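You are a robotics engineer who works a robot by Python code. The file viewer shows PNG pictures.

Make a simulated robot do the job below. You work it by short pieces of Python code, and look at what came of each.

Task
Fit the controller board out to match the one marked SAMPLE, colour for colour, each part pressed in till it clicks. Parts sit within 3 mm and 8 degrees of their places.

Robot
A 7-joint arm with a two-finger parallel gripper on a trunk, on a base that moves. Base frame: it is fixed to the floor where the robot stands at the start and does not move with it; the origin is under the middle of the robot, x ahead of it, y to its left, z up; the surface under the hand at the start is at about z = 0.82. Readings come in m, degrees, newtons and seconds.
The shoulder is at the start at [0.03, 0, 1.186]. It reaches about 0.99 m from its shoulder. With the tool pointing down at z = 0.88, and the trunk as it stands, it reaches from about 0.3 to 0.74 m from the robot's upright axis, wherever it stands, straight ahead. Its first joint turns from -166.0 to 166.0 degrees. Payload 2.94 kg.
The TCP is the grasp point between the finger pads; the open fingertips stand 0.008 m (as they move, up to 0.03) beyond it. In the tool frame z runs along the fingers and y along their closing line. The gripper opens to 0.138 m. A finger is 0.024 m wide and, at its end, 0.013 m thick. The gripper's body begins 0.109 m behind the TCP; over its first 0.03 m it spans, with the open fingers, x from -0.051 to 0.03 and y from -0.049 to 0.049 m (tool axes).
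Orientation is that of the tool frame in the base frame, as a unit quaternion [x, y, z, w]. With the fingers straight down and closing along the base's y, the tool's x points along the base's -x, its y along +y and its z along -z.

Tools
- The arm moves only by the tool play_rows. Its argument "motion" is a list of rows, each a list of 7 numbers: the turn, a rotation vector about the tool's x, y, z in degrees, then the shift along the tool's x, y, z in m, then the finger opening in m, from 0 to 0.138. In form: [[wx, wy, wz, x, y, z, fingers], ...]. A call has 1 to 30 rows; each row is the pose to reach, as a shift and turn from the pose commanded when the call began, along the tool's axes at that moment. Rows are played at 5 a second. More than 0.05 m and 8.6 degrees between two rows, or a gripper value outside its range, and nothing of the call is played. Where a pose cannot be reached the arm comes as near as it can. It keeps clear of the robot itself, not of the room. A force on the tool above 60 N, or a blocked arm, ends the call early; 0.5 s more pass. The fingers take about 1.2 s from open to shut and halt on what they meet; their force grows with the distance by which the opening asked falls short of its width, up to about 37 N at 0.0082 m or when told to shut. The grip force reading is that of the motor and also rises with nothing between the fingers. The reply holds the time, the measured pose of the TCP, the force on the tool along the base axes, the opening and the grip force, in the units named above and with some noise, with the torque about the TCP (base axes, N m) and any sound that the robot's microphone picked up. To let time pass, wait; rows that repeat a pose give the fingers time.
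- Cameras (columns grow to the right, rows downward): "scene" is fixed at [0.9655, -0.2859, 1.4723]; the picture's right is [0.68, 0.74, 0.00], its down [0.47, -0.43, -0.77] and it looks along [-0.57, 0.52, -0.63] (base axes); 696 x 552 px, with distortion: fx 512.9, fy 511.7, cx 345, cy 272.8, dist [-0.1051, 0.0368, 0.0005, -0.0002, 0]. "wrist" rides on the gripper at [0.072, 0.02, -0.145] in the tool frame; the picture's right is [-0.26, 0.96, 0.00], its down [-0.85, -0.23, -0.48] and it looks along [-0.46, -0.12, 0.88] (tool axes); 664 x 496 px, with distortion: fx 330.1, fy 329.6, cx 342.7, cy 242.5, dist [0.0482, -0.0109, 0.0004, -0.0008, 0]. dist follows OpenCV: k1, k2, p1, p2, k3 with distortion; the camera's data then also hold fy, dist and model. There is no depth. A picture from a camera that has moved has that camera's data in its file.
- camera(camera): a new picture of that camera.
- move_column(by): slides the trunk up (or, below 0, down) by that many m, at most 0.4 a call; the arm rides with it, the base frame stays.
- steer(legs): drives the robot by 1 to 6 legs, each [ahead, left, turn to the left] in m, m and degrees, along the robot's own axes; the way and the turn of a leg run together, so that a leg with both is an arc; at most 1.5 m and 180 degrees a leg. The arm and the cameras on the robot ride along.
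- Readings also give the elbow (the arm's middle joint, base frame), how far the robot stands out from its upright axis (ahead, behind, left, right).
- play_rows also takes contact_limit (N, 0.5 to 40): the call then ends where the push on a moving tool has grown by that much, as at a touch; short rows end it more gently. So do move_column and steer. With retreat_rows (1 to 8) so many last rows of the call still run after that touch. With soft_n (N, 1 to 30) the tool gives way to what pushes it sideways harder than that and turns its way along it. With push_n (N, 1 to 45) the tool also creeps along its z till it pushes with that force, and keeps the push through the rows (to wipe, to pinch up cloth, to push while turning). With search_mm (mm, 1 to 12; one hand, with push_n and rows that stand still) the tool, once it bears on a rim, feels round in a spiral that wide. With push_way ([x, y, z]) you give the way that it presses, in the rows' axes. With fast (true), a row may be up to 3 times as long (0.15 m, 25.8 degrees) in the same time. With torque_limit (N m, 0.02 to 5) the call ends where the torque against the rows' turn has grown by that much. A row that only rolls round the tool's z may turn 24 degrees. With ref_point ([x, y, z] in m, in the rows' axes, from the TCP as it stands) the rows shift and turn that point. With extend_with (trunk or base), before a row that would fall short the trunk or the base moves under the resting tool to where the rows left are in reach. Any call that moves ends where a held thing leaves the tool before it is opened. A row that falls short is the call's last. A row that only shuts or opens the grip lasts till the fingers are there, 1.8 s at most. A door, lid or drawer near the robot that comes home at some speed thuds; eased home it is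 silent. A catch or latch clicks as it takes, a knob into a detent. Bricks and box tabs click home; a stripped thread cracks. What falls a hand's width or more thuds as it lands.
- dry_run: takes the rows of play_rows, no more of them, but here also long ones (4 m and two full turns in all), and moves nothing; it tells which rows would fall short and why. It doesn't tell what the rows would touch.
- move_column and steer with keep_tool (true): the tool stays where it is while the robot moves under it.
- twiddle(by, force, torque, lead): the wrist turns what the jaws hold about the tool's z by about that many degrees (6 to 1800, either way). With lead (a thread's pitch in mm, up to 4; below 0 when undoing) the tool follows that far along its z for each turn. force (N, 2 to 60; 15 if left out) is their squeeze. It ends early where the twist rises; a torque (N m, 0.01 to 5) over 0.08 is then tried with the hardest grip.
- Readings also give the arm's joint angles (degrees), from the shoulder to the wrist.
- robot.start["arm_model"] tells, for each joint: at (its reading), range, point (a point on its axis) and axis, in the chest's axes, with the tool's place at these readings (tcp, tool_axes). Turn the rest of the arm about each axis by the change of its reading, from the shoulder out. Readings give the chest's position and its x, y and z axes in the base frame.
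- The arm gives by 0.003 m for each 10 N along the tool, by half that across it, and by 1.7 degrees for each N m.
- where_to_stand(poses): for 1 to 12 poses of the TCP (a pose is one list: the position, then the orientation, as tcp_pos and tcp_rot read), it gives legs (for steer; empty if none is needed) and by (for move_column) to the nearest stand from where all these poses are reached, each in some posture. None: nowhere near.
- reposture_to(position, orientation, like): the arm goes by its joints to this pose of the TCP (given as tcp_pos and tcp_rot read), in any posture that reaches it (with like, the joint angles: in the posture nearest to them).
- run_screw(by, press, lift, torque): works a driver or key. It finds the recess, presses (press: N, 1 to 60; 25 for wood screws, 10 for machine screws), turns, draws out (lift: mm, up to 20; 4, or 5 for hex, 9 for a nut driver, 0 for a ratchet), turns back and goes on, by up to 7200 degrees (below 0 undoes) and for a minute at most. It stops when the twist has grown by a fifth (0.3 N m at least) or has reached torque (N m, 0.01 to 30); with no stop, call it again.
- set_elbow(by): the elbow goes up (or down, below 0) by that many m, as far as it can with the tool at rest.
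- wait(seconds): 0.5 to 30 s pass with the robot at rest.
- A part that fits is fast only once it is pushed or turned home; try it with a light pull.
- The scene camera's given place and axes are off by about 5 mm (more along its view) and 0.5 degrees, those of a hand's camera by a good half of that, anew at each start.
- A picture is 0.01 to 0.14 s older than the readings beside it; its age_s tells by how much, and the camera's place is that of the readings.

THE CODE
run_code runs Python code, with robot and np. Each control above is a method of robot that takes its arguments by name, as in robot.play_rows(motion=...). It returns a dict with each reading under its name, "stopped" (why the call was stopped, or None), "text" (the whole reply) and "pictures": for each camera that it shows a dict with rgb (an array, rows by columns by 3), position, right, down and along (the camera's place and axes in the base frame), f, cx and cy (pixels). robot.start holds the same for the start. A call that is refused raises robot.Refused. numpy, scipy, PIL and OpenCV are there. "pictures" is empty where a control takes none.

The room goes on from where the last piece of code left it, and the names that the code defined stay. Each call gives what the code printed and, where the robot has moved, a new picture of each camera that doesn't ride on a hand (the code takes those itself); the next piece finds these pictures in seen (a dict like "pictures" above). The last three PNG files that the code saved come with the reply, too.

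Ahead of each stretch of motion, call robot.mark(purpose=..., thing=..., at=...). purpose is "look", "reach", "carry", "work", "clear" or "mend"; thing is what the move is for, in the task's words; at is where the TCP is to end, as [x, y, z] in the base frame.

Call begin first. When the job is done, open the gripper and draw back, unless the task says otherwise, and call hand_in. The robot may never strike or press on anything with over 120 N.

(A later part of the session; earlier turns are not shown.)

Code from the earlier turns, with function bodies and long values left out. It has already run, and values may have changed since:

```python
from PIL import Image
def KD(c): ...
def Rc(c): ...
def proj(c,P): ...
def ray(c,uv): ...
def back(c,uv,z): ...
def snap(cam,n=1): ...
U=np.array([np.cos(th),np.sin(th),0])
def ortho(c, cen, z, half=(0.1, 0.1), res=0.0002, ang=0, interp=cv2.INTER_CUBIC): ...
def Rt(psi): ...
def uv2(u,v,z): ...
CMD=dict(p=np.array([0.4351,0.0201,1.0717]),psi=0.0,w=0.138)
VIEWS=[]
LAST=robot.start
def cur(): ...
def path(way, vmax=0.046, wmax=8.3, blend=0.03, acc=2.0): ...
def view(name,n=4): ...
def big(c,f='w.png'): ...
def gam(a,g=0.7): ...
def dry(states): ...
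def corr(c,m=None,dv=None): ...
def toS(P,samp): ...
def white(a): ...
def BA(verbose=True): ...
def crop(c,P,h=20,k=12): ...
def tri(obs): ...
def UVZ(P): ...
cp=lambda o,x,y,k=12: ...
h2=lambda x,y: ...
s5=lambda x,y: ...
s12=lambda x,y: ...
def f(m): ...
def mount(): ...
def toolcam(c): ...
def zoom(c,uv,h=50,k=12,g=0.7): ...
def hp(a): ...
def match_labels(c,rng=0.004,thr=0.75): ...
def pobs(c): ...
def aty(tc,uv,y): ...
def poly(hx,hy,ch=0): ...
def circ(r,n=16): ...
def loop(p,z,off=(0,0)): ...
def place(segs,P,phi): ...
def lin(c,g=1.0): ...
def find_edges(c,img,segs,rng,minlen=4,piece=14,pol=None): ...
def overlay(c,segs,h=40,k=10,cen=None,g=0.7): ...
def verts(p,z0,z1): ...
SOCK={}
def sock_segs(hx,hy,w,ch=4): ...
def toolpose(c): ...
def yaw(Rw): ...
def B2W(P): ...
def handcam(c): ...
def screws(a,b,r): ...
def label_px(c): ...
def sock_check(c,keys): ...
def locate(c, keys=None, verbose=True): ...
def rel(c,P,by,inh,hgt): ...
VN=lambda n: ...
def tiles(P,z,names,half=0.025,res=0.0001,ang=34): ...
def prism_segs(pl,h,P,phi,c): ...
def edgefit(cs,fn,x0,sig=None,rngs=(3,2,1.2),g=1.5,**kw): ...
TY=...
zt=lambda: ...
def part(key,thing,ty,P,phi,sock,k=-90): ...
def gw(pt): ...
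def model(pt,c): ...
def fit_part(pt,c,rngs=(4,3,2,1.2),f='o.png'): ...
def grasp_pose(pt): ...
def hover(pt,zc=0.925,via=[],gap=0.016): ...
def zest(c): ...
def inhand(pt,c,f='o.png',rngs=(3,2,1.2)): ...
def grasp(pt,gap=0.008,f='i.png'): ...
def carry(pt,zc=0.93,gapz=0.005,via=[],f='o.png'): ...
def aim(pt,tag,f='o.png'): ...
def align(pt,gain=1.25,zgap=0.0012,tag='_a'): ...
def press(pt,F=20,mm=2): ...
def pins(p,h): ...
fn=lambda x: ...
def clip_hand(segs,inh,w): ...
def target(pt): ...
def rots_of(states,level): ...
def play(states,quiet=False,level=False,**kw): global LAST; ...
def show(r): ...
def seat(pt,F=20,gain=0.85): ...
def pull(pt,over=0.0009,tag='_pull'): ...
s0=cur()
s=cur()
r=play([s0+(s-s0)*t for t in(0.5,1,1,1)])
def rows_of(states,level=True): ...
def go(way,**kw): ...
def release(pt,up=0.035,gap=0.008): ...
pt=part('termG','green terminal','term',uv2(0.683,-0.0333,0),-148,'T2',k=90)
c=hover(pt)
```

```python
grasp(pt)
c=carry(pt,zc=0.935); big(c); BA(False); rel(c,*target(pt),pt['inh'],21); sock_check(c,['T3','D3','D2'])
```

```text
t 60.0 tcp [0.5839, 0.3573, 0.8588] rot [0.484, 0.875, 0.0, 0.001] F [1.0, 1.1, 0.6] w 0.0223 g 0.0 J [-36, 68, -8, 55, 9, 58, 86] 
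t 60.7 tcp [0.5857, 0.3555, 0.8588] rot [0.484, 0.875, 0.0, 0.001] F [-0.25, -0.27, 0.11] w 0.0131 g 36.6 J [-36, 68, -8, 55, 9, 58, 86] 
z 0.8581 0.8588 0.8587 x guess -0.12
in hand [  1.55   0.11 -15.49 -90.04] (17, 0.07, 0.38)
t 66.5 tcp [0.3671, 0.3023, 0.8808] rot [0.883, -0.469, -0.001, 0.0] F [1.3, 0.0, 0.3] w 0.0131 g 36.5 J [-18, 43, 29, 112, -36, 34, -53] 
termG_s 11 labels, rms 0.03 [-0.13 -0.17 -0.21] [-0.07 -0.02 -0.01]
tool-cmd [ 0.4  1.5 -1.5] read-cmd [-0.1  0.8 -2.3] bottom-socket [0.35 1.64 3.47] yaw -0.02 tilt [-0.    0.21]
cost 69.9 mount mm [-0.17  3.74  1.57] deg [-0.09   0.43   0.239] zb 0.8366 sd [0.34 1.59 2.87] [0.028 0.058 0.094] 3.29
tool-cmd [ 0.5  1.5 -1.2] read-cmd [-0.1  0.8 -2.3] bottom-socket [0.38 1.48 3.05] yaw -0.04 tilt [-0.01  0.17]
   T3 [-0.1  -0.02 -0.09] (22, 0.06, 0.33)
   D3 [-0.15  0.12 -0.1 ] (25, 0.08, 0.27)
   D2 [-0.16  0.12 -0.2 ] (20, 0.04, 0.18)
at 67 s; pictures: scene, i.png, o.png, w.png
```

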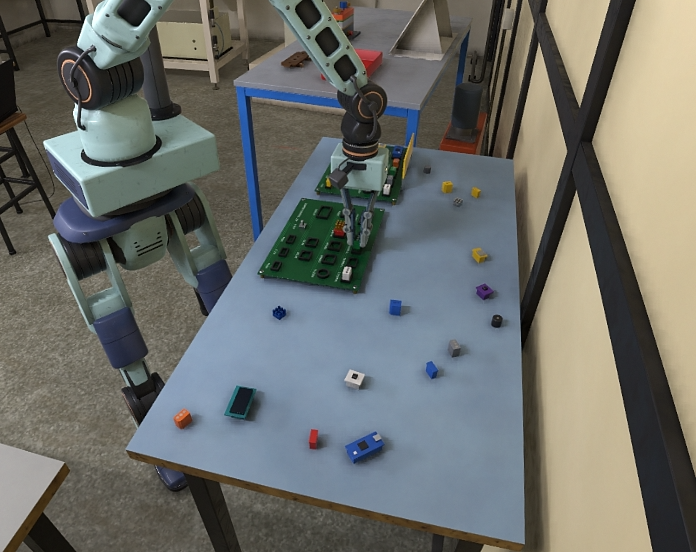

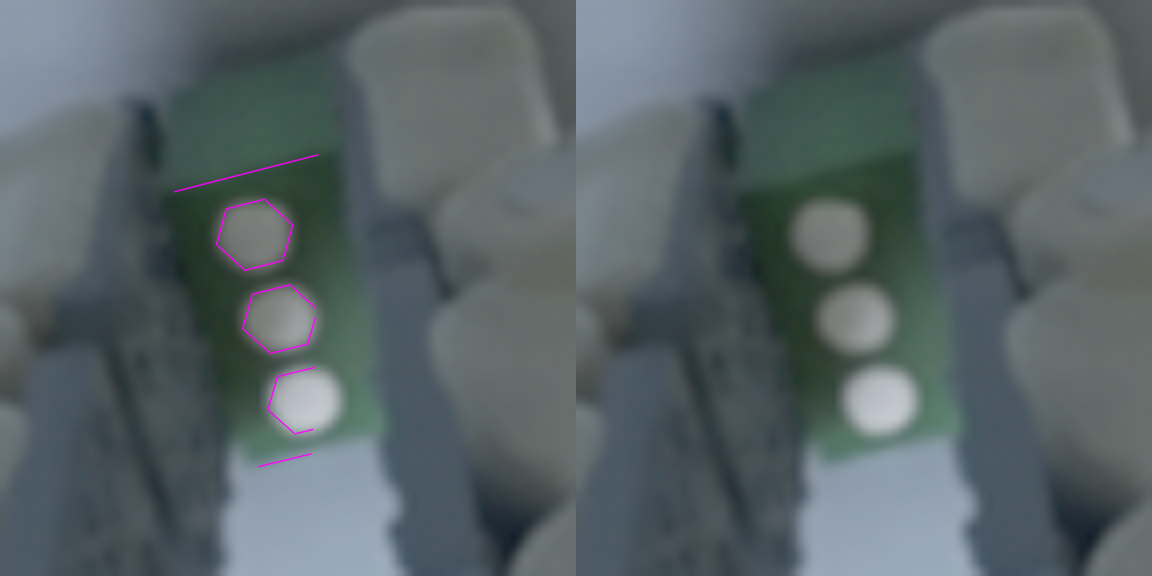

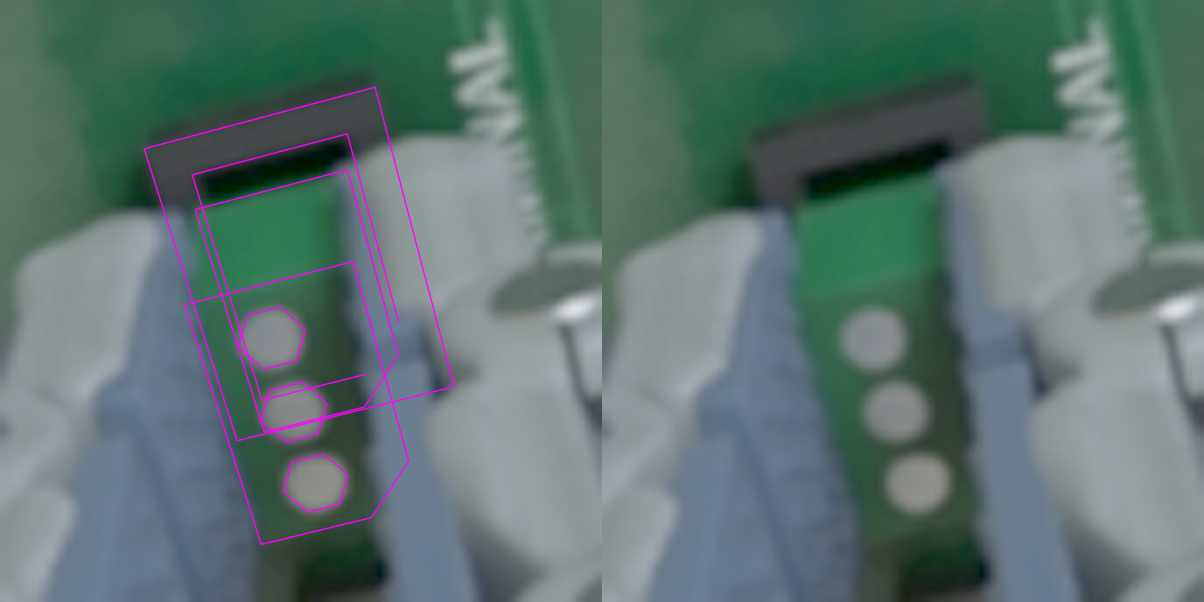

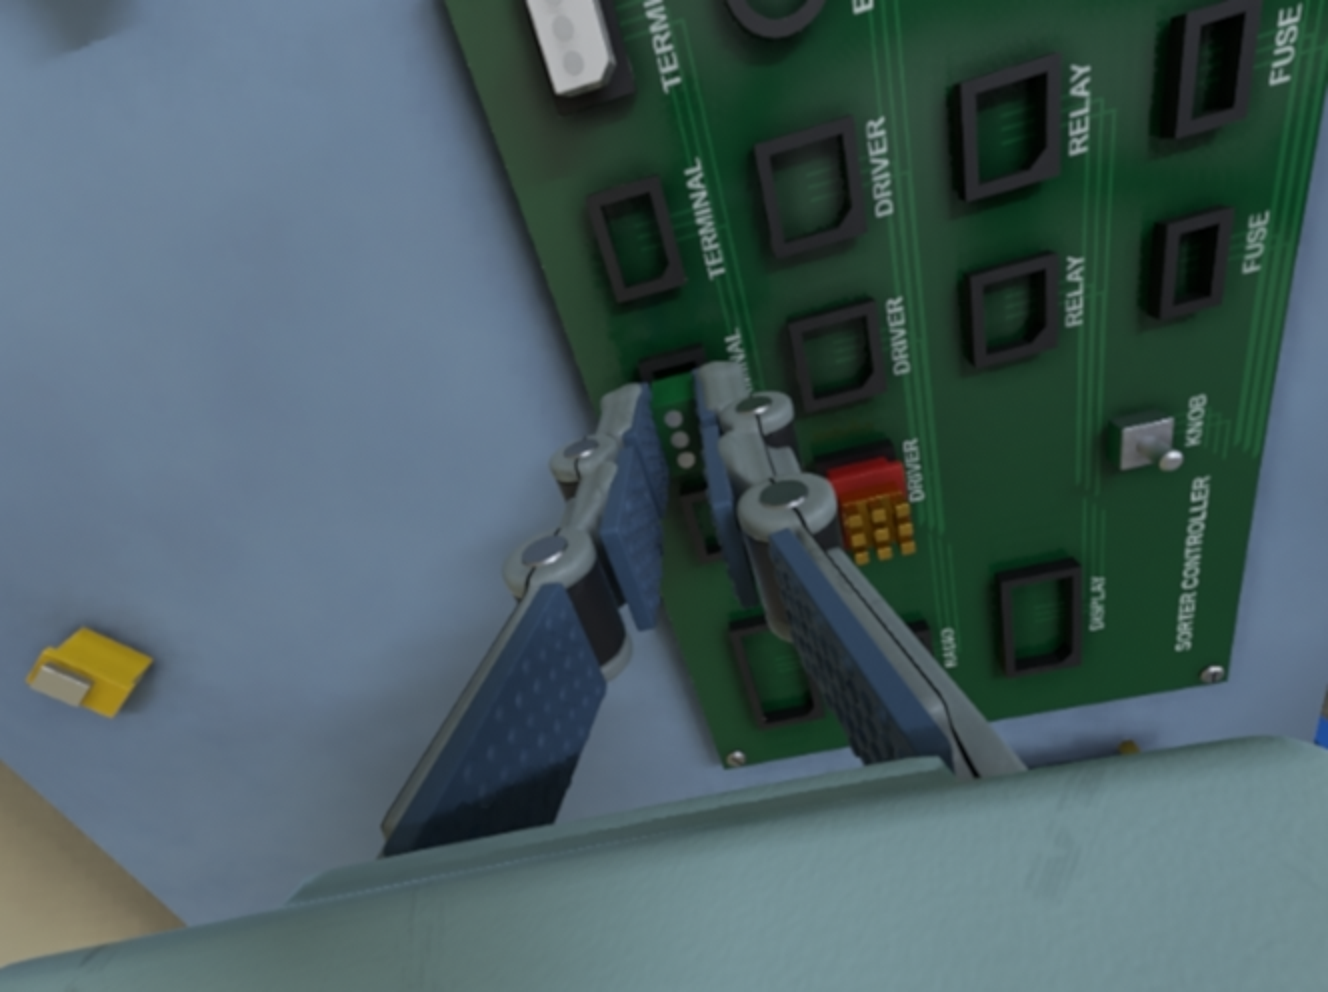

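```python
for k in SOCK: SOCK[k]['P']=SOCK[k]['P']-0.00015*U
pt['inh'][2]+=0.8; inhand(pt,c,None,(1.5,1.2,1)); pt['d'],_=rel(c,*target(pt),pt['inh'],21)
Y0=0.1
def Fm(r): return np.array(r.get('mean force',r['force']))
def press(pt,over=0.0058,gain=0.9):
    assert np.linalg.norm(pt['d'][:2])<0.003 and len(VIEWS[-1]['obs'])>=3
    dep=TY[pt['ty']].get('dep',5.8)*1e-3
    s=cur(); s[:2]-=gain*pt['d'][:2]; s[3]-=pt['dy'] if abs(pt['dy'])>0.25 else 0; zr=s[2]-pt['d'][2]; zs=zr-dep
    robot.mark(purpose='work',thing=pt['thing'],at=[float(s[0]),float(s[1]),float(zs)])
    zz=[zr+pt['d'][2]*0.7,zr+pt['d'][2]*0.25]+list(np.linspace(zr,zs-over,7)[1:])
    st=[np.r_[s[:2],z,s[3:]] for z in zz]
    r=play(st+[st[-1]]*2,contact_limit=26); aim(pt,'_p','p.png'); return r
def unload_pull(pt,N=2.0):
    z0=pt['d'][2]; F0=Fm(LAST)[2]; s0=cur(); s=cur(); dz=(F0-1.5)/3000; s[2]+=dz
    r=play([s0+(s-s0)*t for t in(0.4,0.72,0.9,1,1,1)]); F=Fm(r)
    if r.get('heard'): return r
    k=np.clip((F0-F[2])/dz,2500,4500); s0=cur(); s=cur(); s[2]+=max(F[2]+N,0.3)/k; s[:2]+=F[:2]*0.0001
    r=play([s0+(s-s0)*t for t in(0.45,0.8,1,1,1)]); aim(pt,'_pull',None); VIEWS[-1]['obs']=[]
    pt['rose']=(pt['d'][2]-z0)*1e3; pt['pullF']=Fm(r)[2]; print('PULL k',round(k),'force',Fm(r),'rose mm',round(pt['rose'],2),r.get('heard')); return r
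def seat(pt,**kw):
    r=press(pt,**kw); pt['ok']=False
    if r.get('heard')=='snap' and not r['stopped']:
        r=unload_pull(pt); pt['ok']=(not r.get('heard')) and pt['rose']<0.4 and pt['pullF']<-0.8
    print('OK' if pt['ok'] else 'NOT OK'); return r
TY['hs']['dep']=4
r=seat(pt)
```

```text
in hand [  1.59   0.16 -14.69 -89.98] (15, 0.05, 0.21)
tool-cmd [ 0.5  1.5 -1.2] read-cmd [-0.1  0.8 -2.3] bottom-socket [0.48 1.51 3.85] yaw 0.02 tilt [-0.01  0.17]
t 68.7 tcp [0.3676, 0.3007, 0.8712] rot [0.883, -0.47, 0.0, 0.0] F [1.16, -2.51, 13.01] w 0.0131 g 36.6 J [-19, 44, 28, 112, -37, 33, -52] heard: snap
termG_p 11 labels, rms 0.04 [0.99 0.32 0.16] [-0.12  0.04 -0.02]
tool-cmd [0.6 1.8 4.4] read-cmd [-0.1  0.6  3.6] bottom-socket [ 0.16  0.27 -5.99] yaw -0.04 tilt [ 0.01 -0.  ]
t 70.0 tcp [0.3677, 0.3007, 0.8712] rot [0.883, -0.47, -0.001, 0.001] F [0.22, -0.21, 2.17] w 0.0131 g 36.8 J [-19, 44, 28, 112, -37, 33, -52] 
t 71.1 tcp [0.3677, 0.3006, 0.8712] rot [0.883, -0.47, -0.001, 0.001] F [0.91, 0.09, -0.02] w 0.0131 g 36.2 J [-19, 44, 28, 112, -37, 33, -52] 
termG_pull 11 labels, rms 0.04 [1.04 0.23 0.13] [-0.13  0.03 -0.02]
tool-cmd [ 0.5  1.7 -0.9] read-cmd [-0.1  0.5 -1.8] bottom-socket [ 0.13  0.27 -6.01] yaw -0.02 tilt [-0.03  0.1 ]
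PULL k 2825 force [ 0.91  0.09 -0.02] rose mm -0.01 None
NOT OK
at 71 s; pictures: scene, p.png
```

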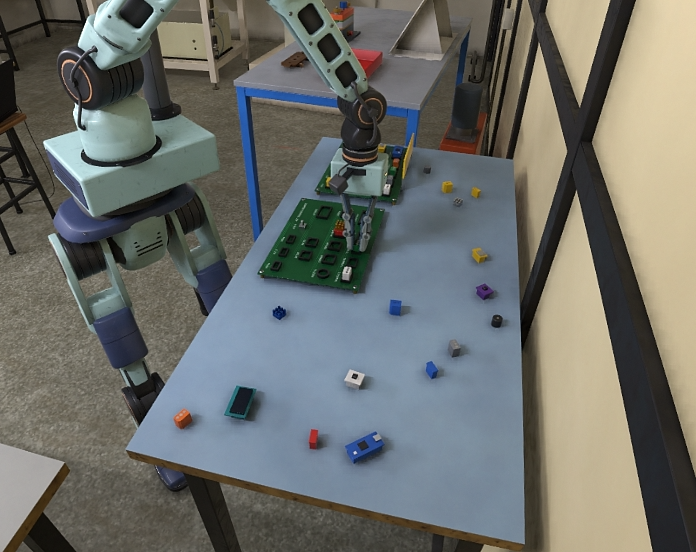

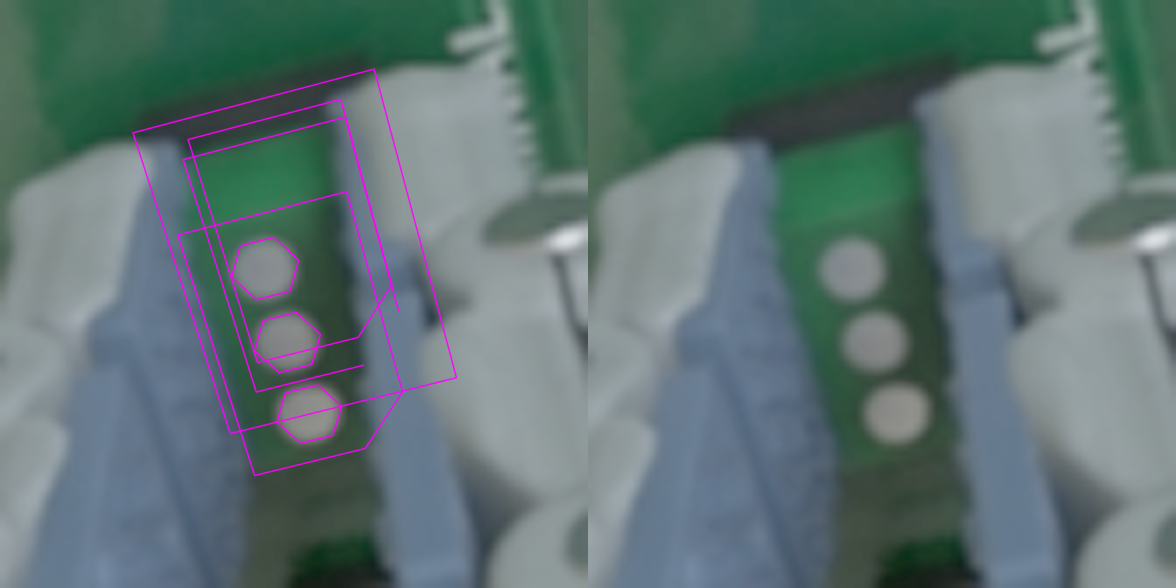

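```python
def tug(pt,dz,z0,F=np.zeros(3)):
    s0=cur(); s=cur(); s[2]+=dz; s[:2]+=F[:2]*0.0001
    r=play([s0+(s-s0)*t for t in((0.45,0.8,1,1,1) if dz>0.001 else (0.6,1,1,1))]); aim(pt,'_pull%d'%len(VIEWS),None); VIEWS[-1]['obs']=[]
    pt['rose']=(pt['d'][2]-z0)*1e3; pt['pullF']=Fm(r)[2]; print('PULL force',Fm(r),'rose mm',round(pt['rose'],2),r.get('heard'))
    pt['ok']=(not r.get('heard')) and pt['rose']<0.4 and pt['pullF']<-0.8; return r
def unload_pull(pt,N=2.0):
    z0=pt['d'][2]; F0=Fm(LAST)[2]; s0=cur(); s=cur(); dz=(F0-1.0)/3000; s[2]+=dz
    r=play([s0+(s-s0)*t for t in(0.4,0.72,0.9,1,1,1)]); F=Fm(r)
    if r.get('heard'): return r
    k=np.clip((F0-F[2])/dz,2500,4500); r=tug(pt,max(F[2]+N,0.3)/k+(0.0006 if F[2]>0.3 else 0.0002),z0,F)
    if not r.get('heard') and pt['rose']<0.4 and pt['pullF']>=-0.8: r=tug(pt,0.0006,z0)
    return r
r=tug(pt,0.0007,pt['d'][2])
Image.fromarray(np.vstack([tiles(uv2(0.685,-0.178,0),0.8435,['S','termG_h','termG_c']),tiles(uv2(0.654,-0.234,0),0.8435,['S','start','termW_s']),tiles(uv2(0.538,-0.28,0),0.84,['S','start','drvR_h'],0.035,0.00014)])).save('o.png')
```

```text
t 72.0 tcp [0.3677, 0.3007, 0.8712] rot [0.883, -0.47, -0.001, 0.001] F [-0.34, 0.49, -3.34] w 0.0131 g 36.7 J [-19, 44, 28, 112, -37, 33, -52] 
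termG_pull41 11 labels, rms 0.03 [1.07 0.26 0.16] [-0.13  0.04 -0.02]
tool-cmd [ 0.5  1.7 -1.6] read-cmd [-0.   0.6 -2.5] bottom-socket [ 0.09  0.27 -6.04] yaw -0.01 tilt [-0.05  0.11]
PULL force [-0.34  0.49 -3.34] rose mm -0.03 None
at 72 s; pictures: scene, o.png
```

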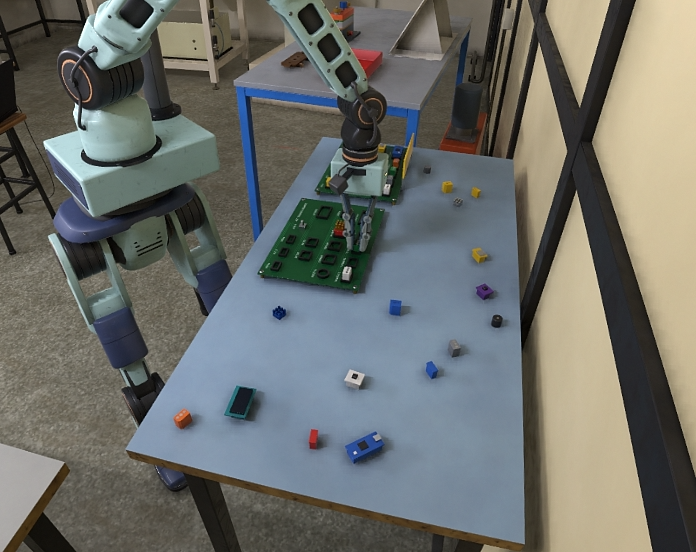

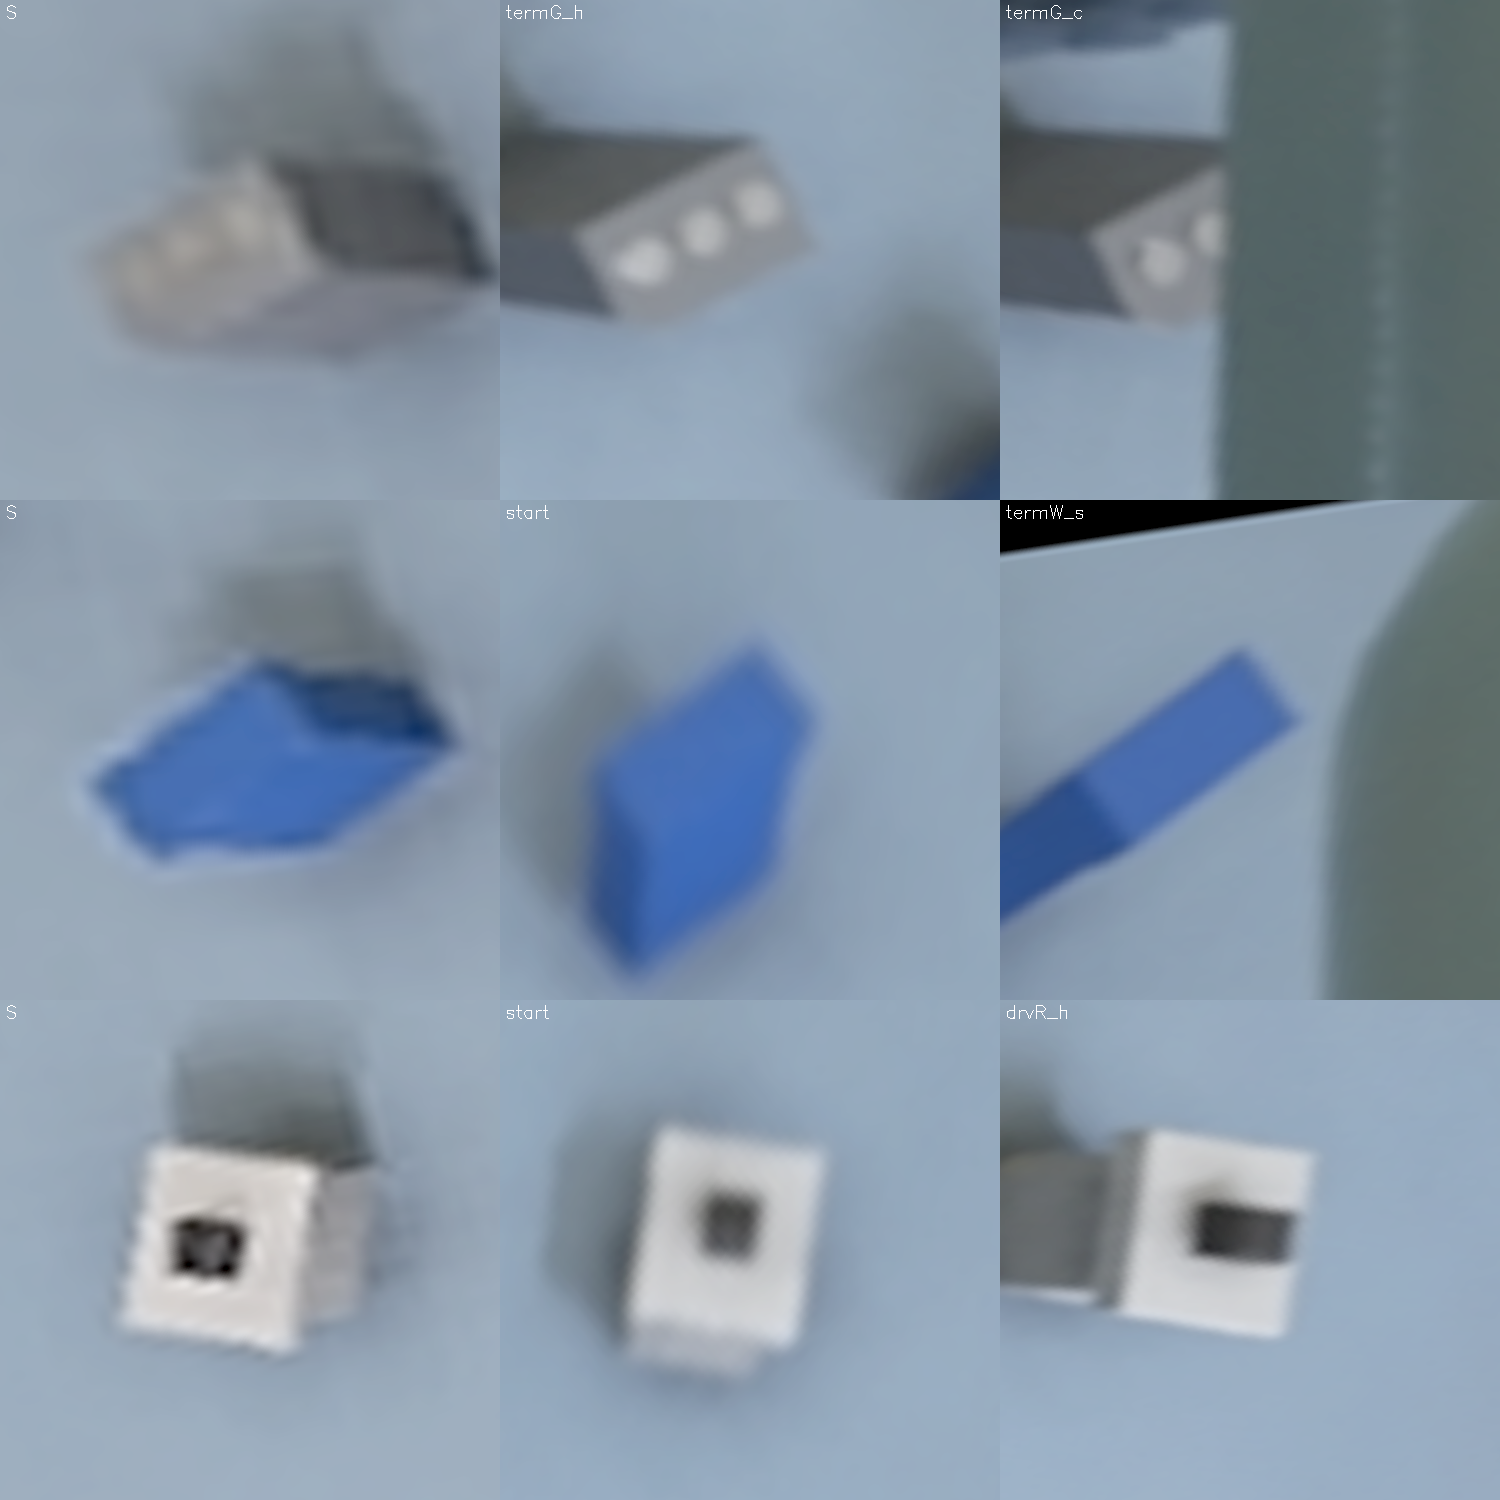

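```python
def unload_pull(pt,N=1.8):
    z0=pt['d'][2]; F0=Fm(LAST)[2]; s0=cur(); s=cur(); dz=(F0-1.0)/3000; s[2]+=dz
    r=play([s0+(s-s0)*t for t in(0.4,0.72,0.9,1,1,1)]); F=Fm(r)
    if r.get('heard'): return r
    k=np.clip((F0-F[2])/dz,2700,4500); r=tug(pt,max(F[2]+N,0.3)/k+(0.0004 if F[2]>0.3 else 0.0001),z0,F)
    if not r.get('heard') and pt['rose']<0.4 and pt['pullF']>=-0.8: r=tug(pt,0.0005,z0)
    return r
release(pt)
pt=part('drvW','white driver','drv',uv2(0.5404,-0.2768,0),-65,'D3',k=90)
c=hover(pt); fit_part(pt,c); big(c)
cc=corr(c); ims=[overlay(cc,place(np.r_[loop(poly(11.5,13),0),loop(poly(9,10.5,4.5),-17)],pt['P'],pt['phi']+d),32,8,proj(cc,pt['P']),0.6) for d in(0,180)]
Image.fromarray(np.hstack(ims+[overlay(cc,np.zeros((0,2,3)),32,8,proj(cc,pt['P']),0.6)])).save('o.png')
```

```text
t 73.4 tcp [0.3691, 0.3006, 0.909] rot [0.883, -0.47, -0.001, 0.0] F [-0.3, -0.1, -0.4] w 0.0206 g 0.1 J [-16, 40, 32, 112, -34, 37, -55] 
t 76.9 tcp [0.6021, 0.0752, 0.8857] rot [-0.219, 0.976, -0.001, -0.002] F [0.9, 0.1, 0.3] w 0.0383 g 0.0 J [-2, 53, 9, 82, -10, 46, -11] 
drvW [ 0.5416 -0.2771  0.8398] [  1.15   0.36 -64.82] (12, 0.17, 0.65)
at 77 s; pictures: scene, w.png, o.png
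```

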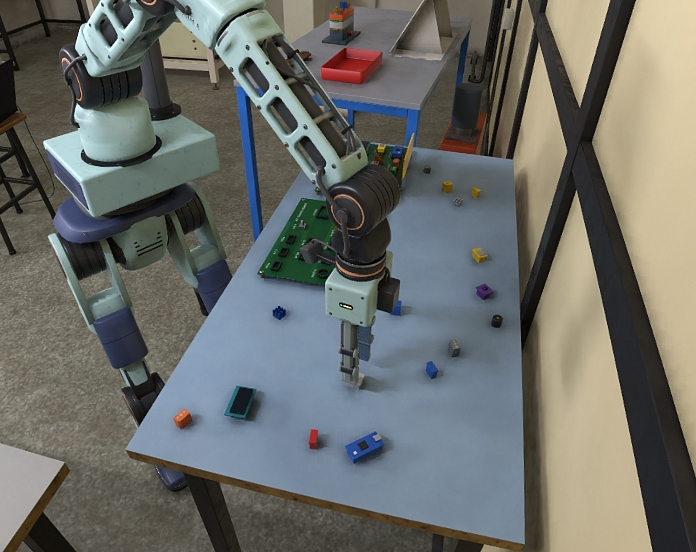

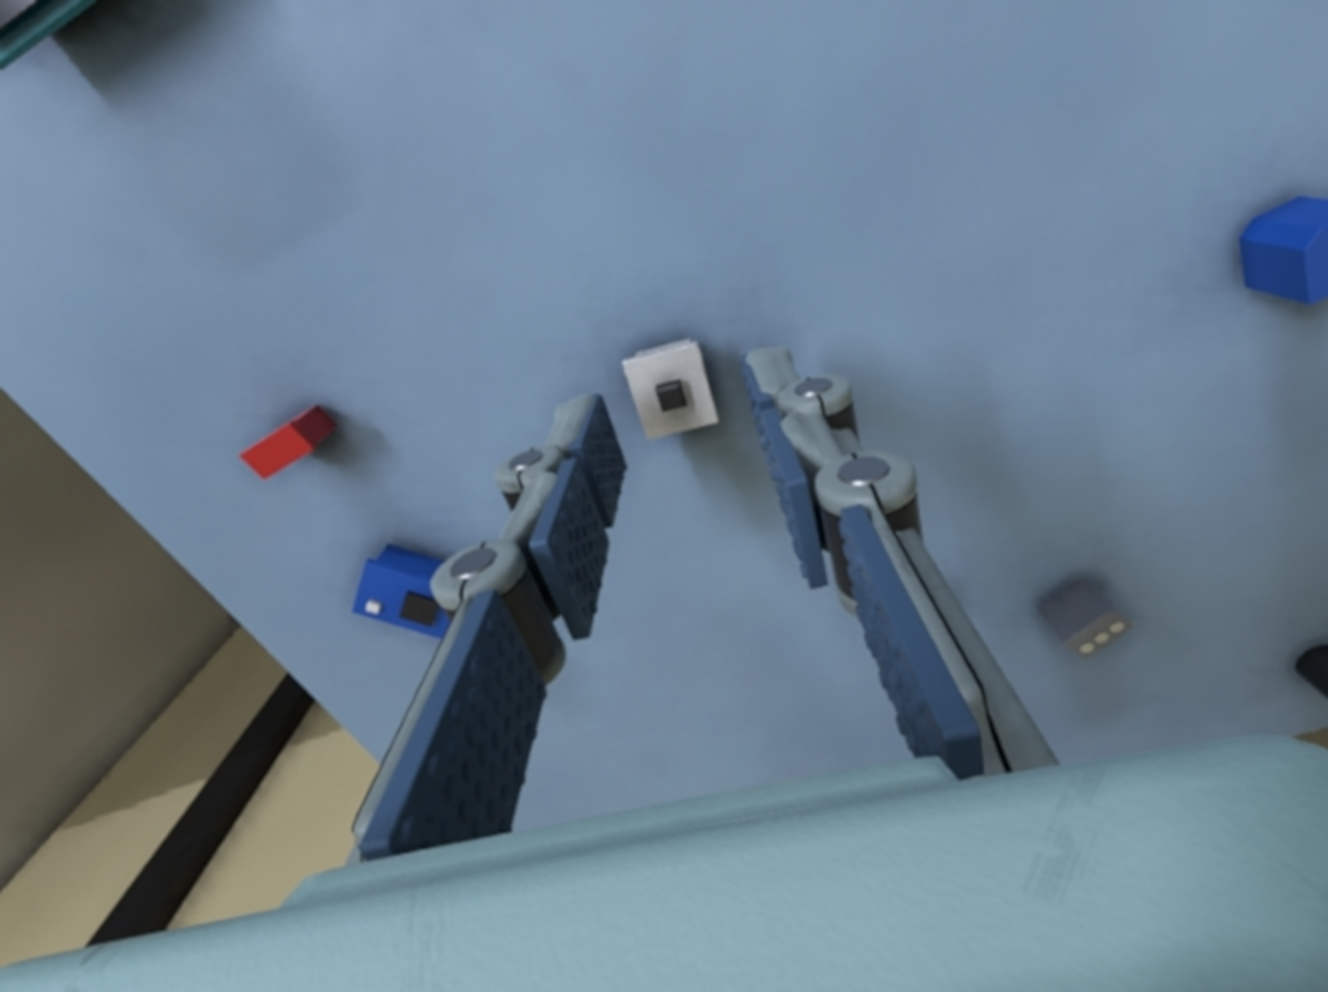

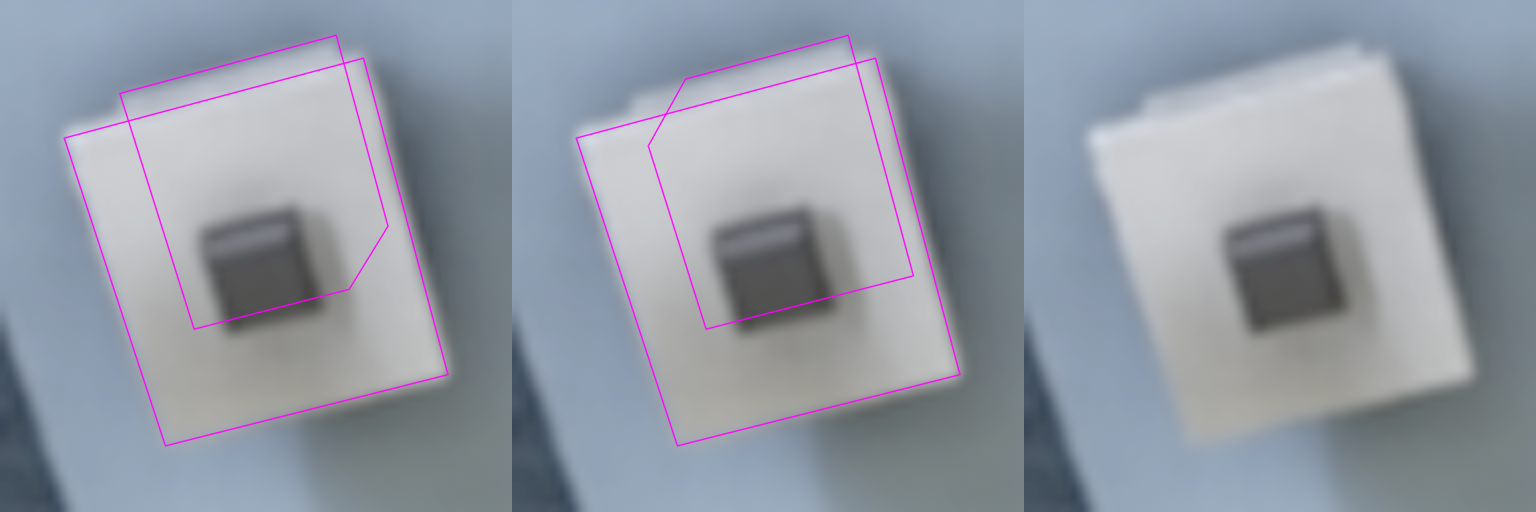

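```python
i0=[i for i,v in enumerate(VIEWS) if v['name']=='hsG_m1'][0]
for v in VIEWS[i0:]:
    if v['name'][-2:] in('_h','_c','_s','m1','m3','m5'):
        p,Rw=toolpose(v); print(v['name'],((p-v['cmd'][:3])*1e3).round(1),((v['read']['tcp_pos']-v['cmd'][:3])*1e3).round(1),(Rw*Rt(v['cmd'][3]).inv()).as_rotvec(degrees=True).round(2))
grasp(pt)
c=carry(pt,zc=0.93)
```

```text
hsG_m1 [ 0.5 -0.7  0.3] [ 0.3 -1.3  1.1] [ 0.06 -0.08  0.34]
hsG_m3 [ 0.2  0.4 -0.1] [-0.2 -0.4  0.1] [ 0.08 -0.12  0.19]
hsG_m5 [-0.1 -0.2  0.1] [-0.4 -0.4  0.1] [ 0.02 -0.06  0.17]
termG_h [-1.   0.4 -0.3] [-0.4  0.6  0.2] [0.02 0.07 0.02]
termG_c [-0.   0.5 -0.7] [0.6 0.6 0.1] [0.   0.09 0.23]
termG_s [-0.5  1.4 -1.2] [-0.5  0.7 -2.3] [0.14 0.1  0.01]
drvW_h [0.9 3.5 0.3] [-0.7  2.5  1.7] [-0.04  0.14  0.19]
t 78.2 tcp [0.6037, 0.0723, 0.8591] rot [-0.219, 0.976, -0.001, -0.002] F [0.6, -0.1, -0.4] w 0.0317 g 0.1 J [-2, 56, 8, 82, -10, 44, -12] 
t 78.9 tcp [0.6035, 0.0725, 0.8594] rot [-0.219, 0.976, 0.001, 0.0] F [0.36, -0.04, -0.07] w 0.0228 g 36.7 J [-2, 55, 8, 82, -10, 43, -12] 
z 0.8587 0.8594 0.859 x guess 0.02
in hand [ -0.37   0.1  -19.22 -90.06] (5, 0.09, 1.07)
t 82.7 tcp [0.3536, 0.2385, 0.8834] rot [0.883, -0.469, 0.0, -0.001] F [-0.7, 0.1, -0.2] w 0.0228 g 36.9 J [-13, 38, 27, 122, -37, 28, -55] 
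drvW_s 13 labels, rms 0.07 [ 0.02 -1.03  0.92] [-0.07  0.16 -0.04]
tool-cmd [ 0.8  1.3 -0.6] read-cmd [ 0.  -0.6 -0.2] bottom-socket [0.82 1.43 4.44] yaw -0.07 tilt [0.02 0.2 ]
at 83 s; pictures: scene, i.png, o.png
```

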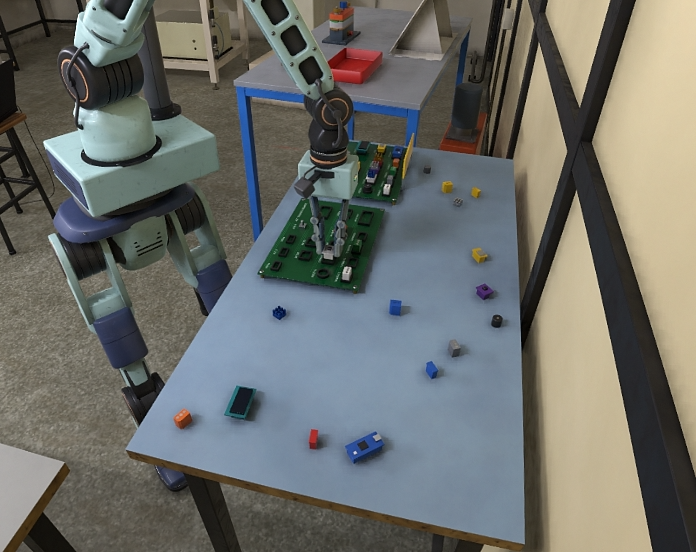

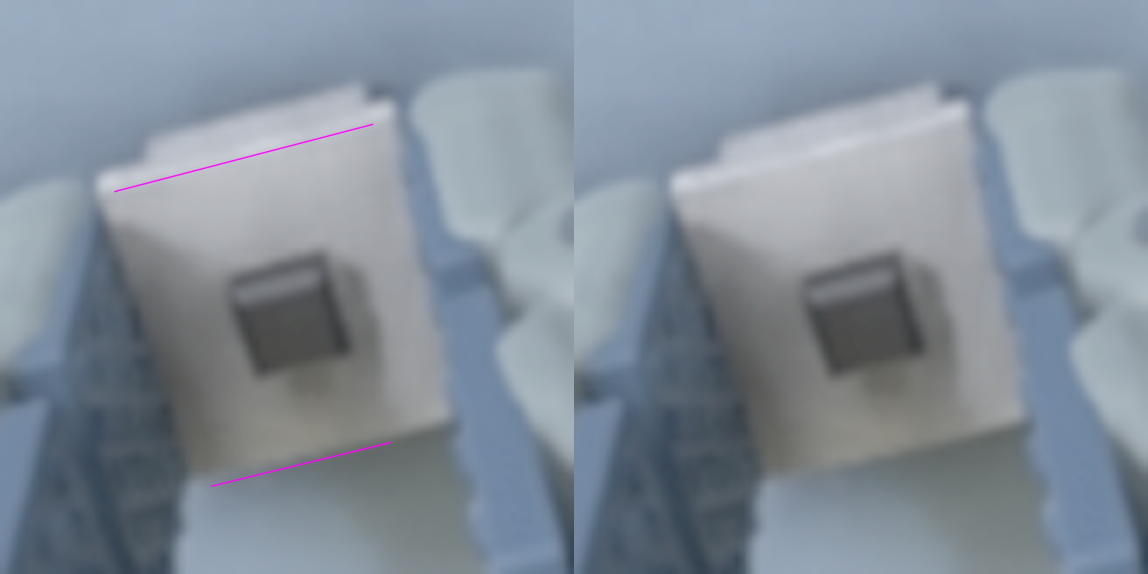

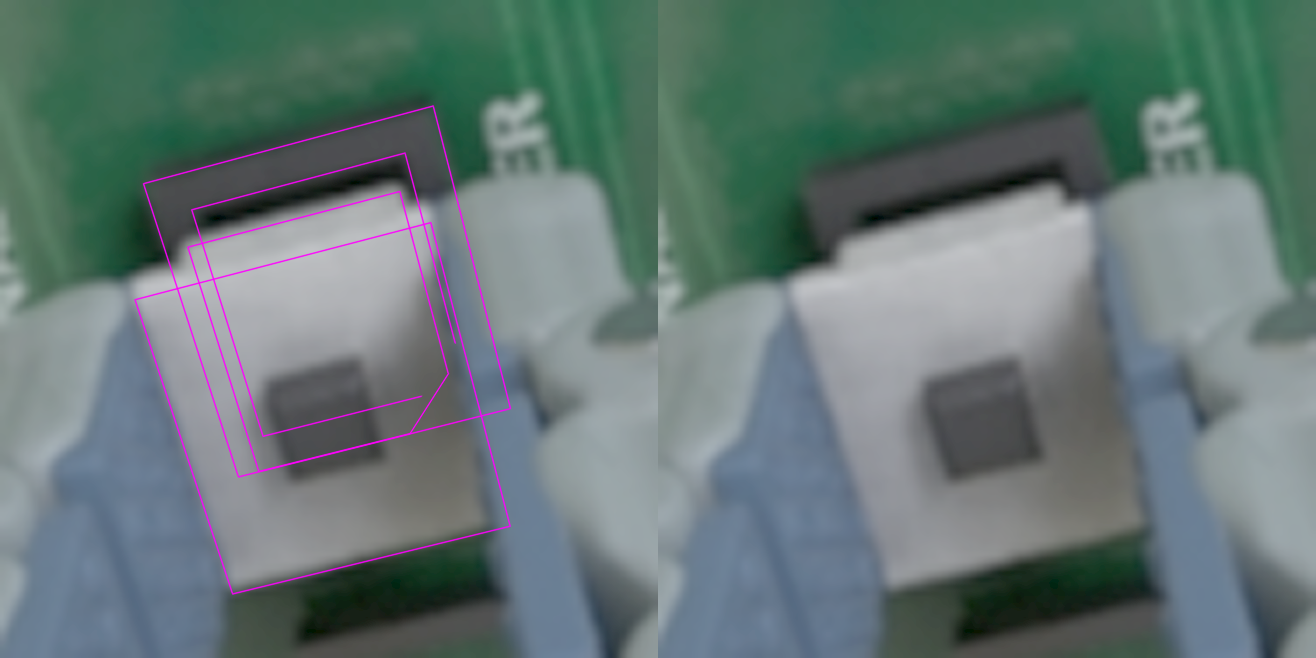

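```python
pt['inh'][0]-=0.3; pt['d'],_=rel(c,*target(pt),pt['inh'],17)
r=seat(pt)
Image.fromarray(np.vstack([tiles(uv2(0.373,-0.158,0),0.8365,['S','start','termG_h']),tiles(uv2(0.578,-0.39,0),0.84,['S','start','drvW_h'],0.04,0.00016),tiles(uv2(0.505,-0.395,0),0.843,['S','start','drvW_h'])])).save('o.png')
```

```text
tool-cmd [ 0.8  1.3 -0.6] read-cmd [ 0.  -0.6 -0.2] bottom-socket [0.82 1.13 4.44] yaw -0.07 tilt [0.02 0.2 ]
t 84.9 tcp [0.354, 0.2383, 0.8727] rot [0.884, -0.468, -0.001, 0.0] F [-2.09, -2.36, 15.56] w 0.0228 g 37.1 J [-14, 40, 26, 122, -38, 27, -55] heard: snap
drvW_p 11 labels, rms 0.06 [-0.17  0.01  0.73] [-0.01 -0.05 -0.11]
tool-cmd [0.8 1.7 4.8] read-cmd [ 1.  -0.   5.2] bottom-socket [ 0.09  0.57 -6.27] yaw -0.03 tilt [0.06 0.22]
t 86.2 tcp [0.354, 0.2383, 0.8727] rot [0.883, -0.469, -0.001, 0.0] F [-0.03, -0.21, 0.43] w 0.0228 g 36.9 J [-14, 39, 26, 122, -38, 27, -55] 
t 87.3 tcp [0.354, 0.2383, 0.8727] rot [0.883, -0.469, -0.001, 0.0] F [0.38, -0.02, -3.4] w 0.0228 g 37.0 J [-14, 39, 26, 122, -38, 27, -55] 
drvW_pull46 11 labels, rms 0.06 [-0.2  -0.01  0.74] [-0.01 -0.04 -0.11]
tool-cmd [ 0.8  1.7 -1.2] read-cmd [ 1.  -0.  -0.8] bottom-socket [ 0.09  0.53 -6.27] yaw -0.04 tilt [0.09 0.23]
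PULL force [ 0.38 -0.02 -3.4 ] rose mm -0.0 None
OK
at 87 s; pictures: scene, p.png, o.png
```

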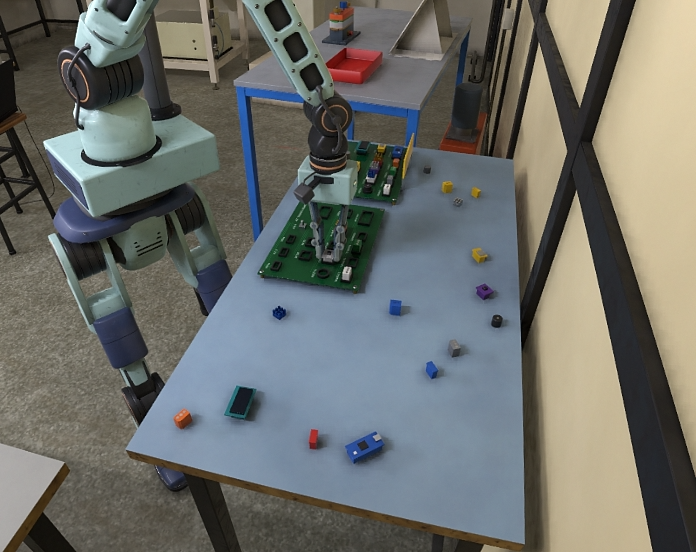

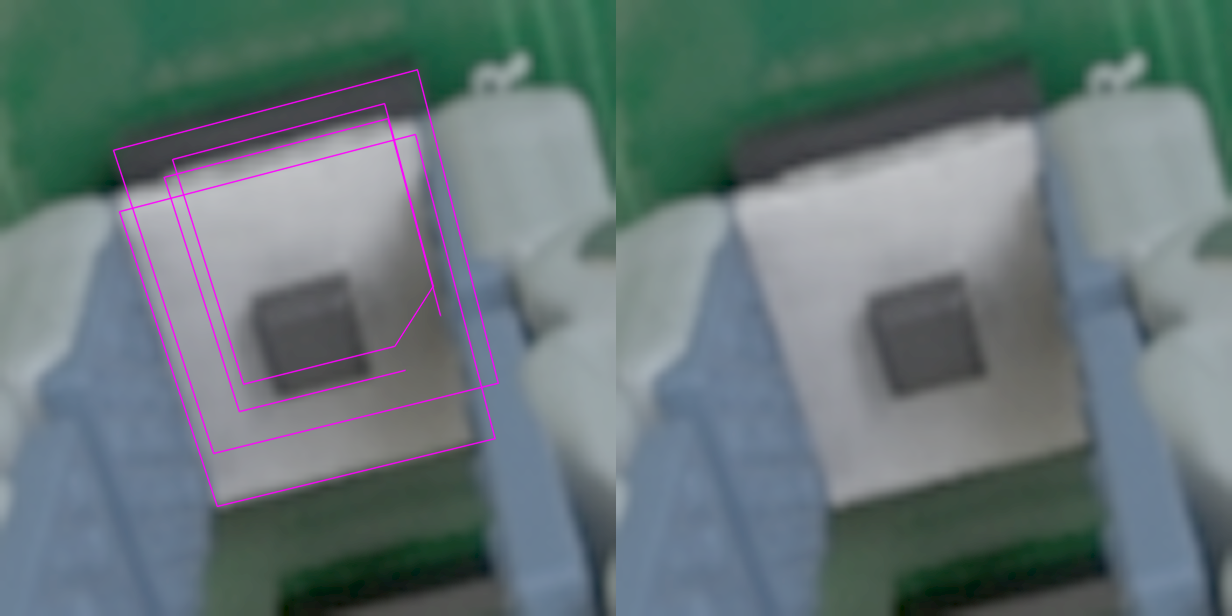

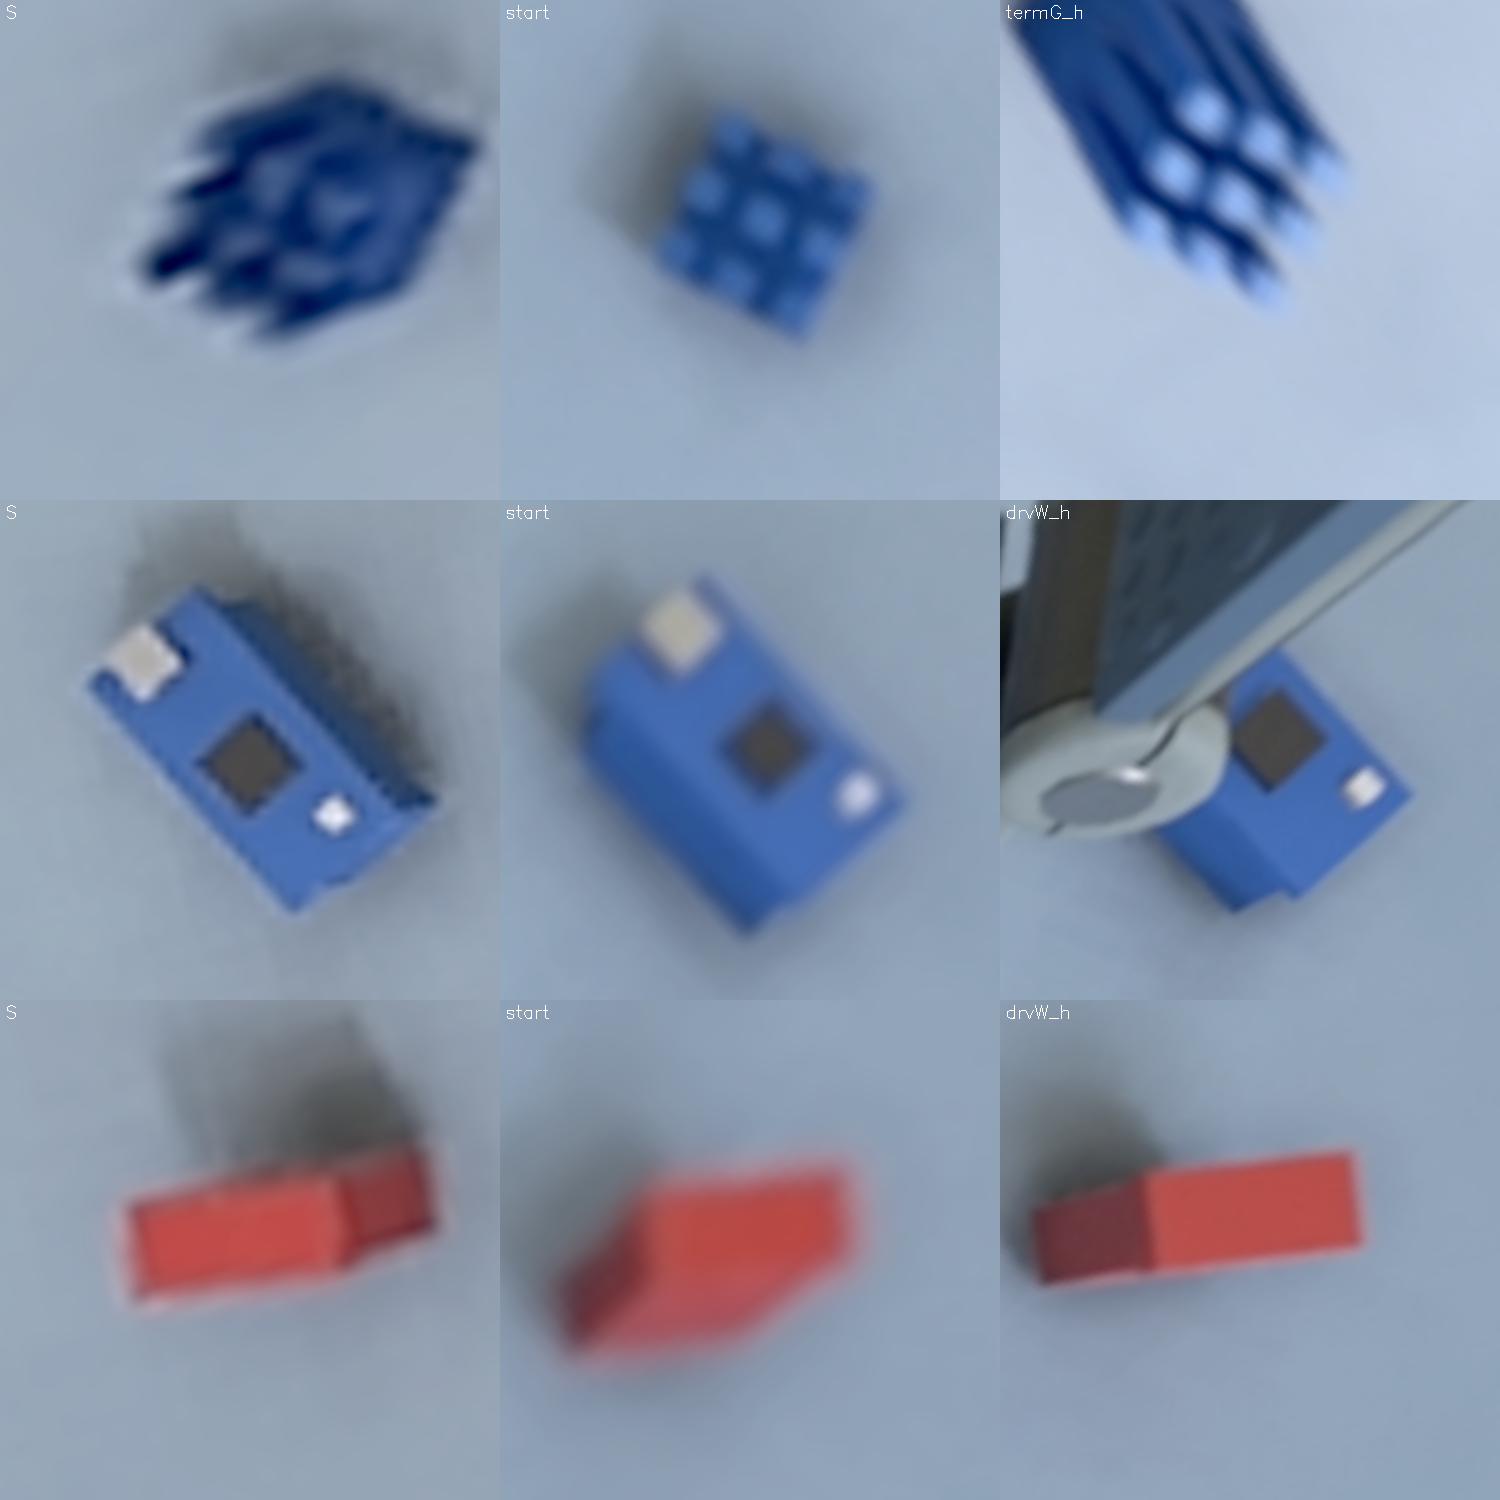

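```python
def fit_ok(pt,c,rngs=(4,3,2,1.2),lim=0.004):
    P0=pt['P'].copy(); f0=pt['phi']; fit_part(pt,c,rngs,'h.png')
    assert np.linalg.norm(pt['P']-P0)<lim and abs(pt['phi']-f0)<5,'fit far from the guess'
release(pt)
pt=part('hsB','blue heat sink','hs',uv2(0.3762,-0.1593,0),4,'hD3',k=90)
c=hover(pt); fit_part(pt,c,(3,2,1.2),'h.png'); big(c)
```

```text
t 88.8 tcp [0.3547, 0.2373, 0.9079] rot [0.884, -0.468, 0.0, -0.001] F [-0.3, 0.5, -0.1] w 0.0301 g 0.0 J [-10, 35, 31, 122, -34, 31, -58] 
t 90.6 tcp [0.4012, 0.0786, 0.8809] rot [0.733, -0.68, -0.002, -0.002] F [0.3, -0.6, 0.8] w 0.0337 g 0.1 J [6, 35, 20, 127, -30, 23, -56] 
hsB_h 8 labels, rms 0.06 [-0.57  0.91  0.99] [-0.2   0.14 -0.12]
hsB [ 0.3762 -0.1588  0.8365] [-0.27  0.39  7.78] (36, 0.25, 1.36)
at 91 s; pictures: scene, h.png, w.png
```

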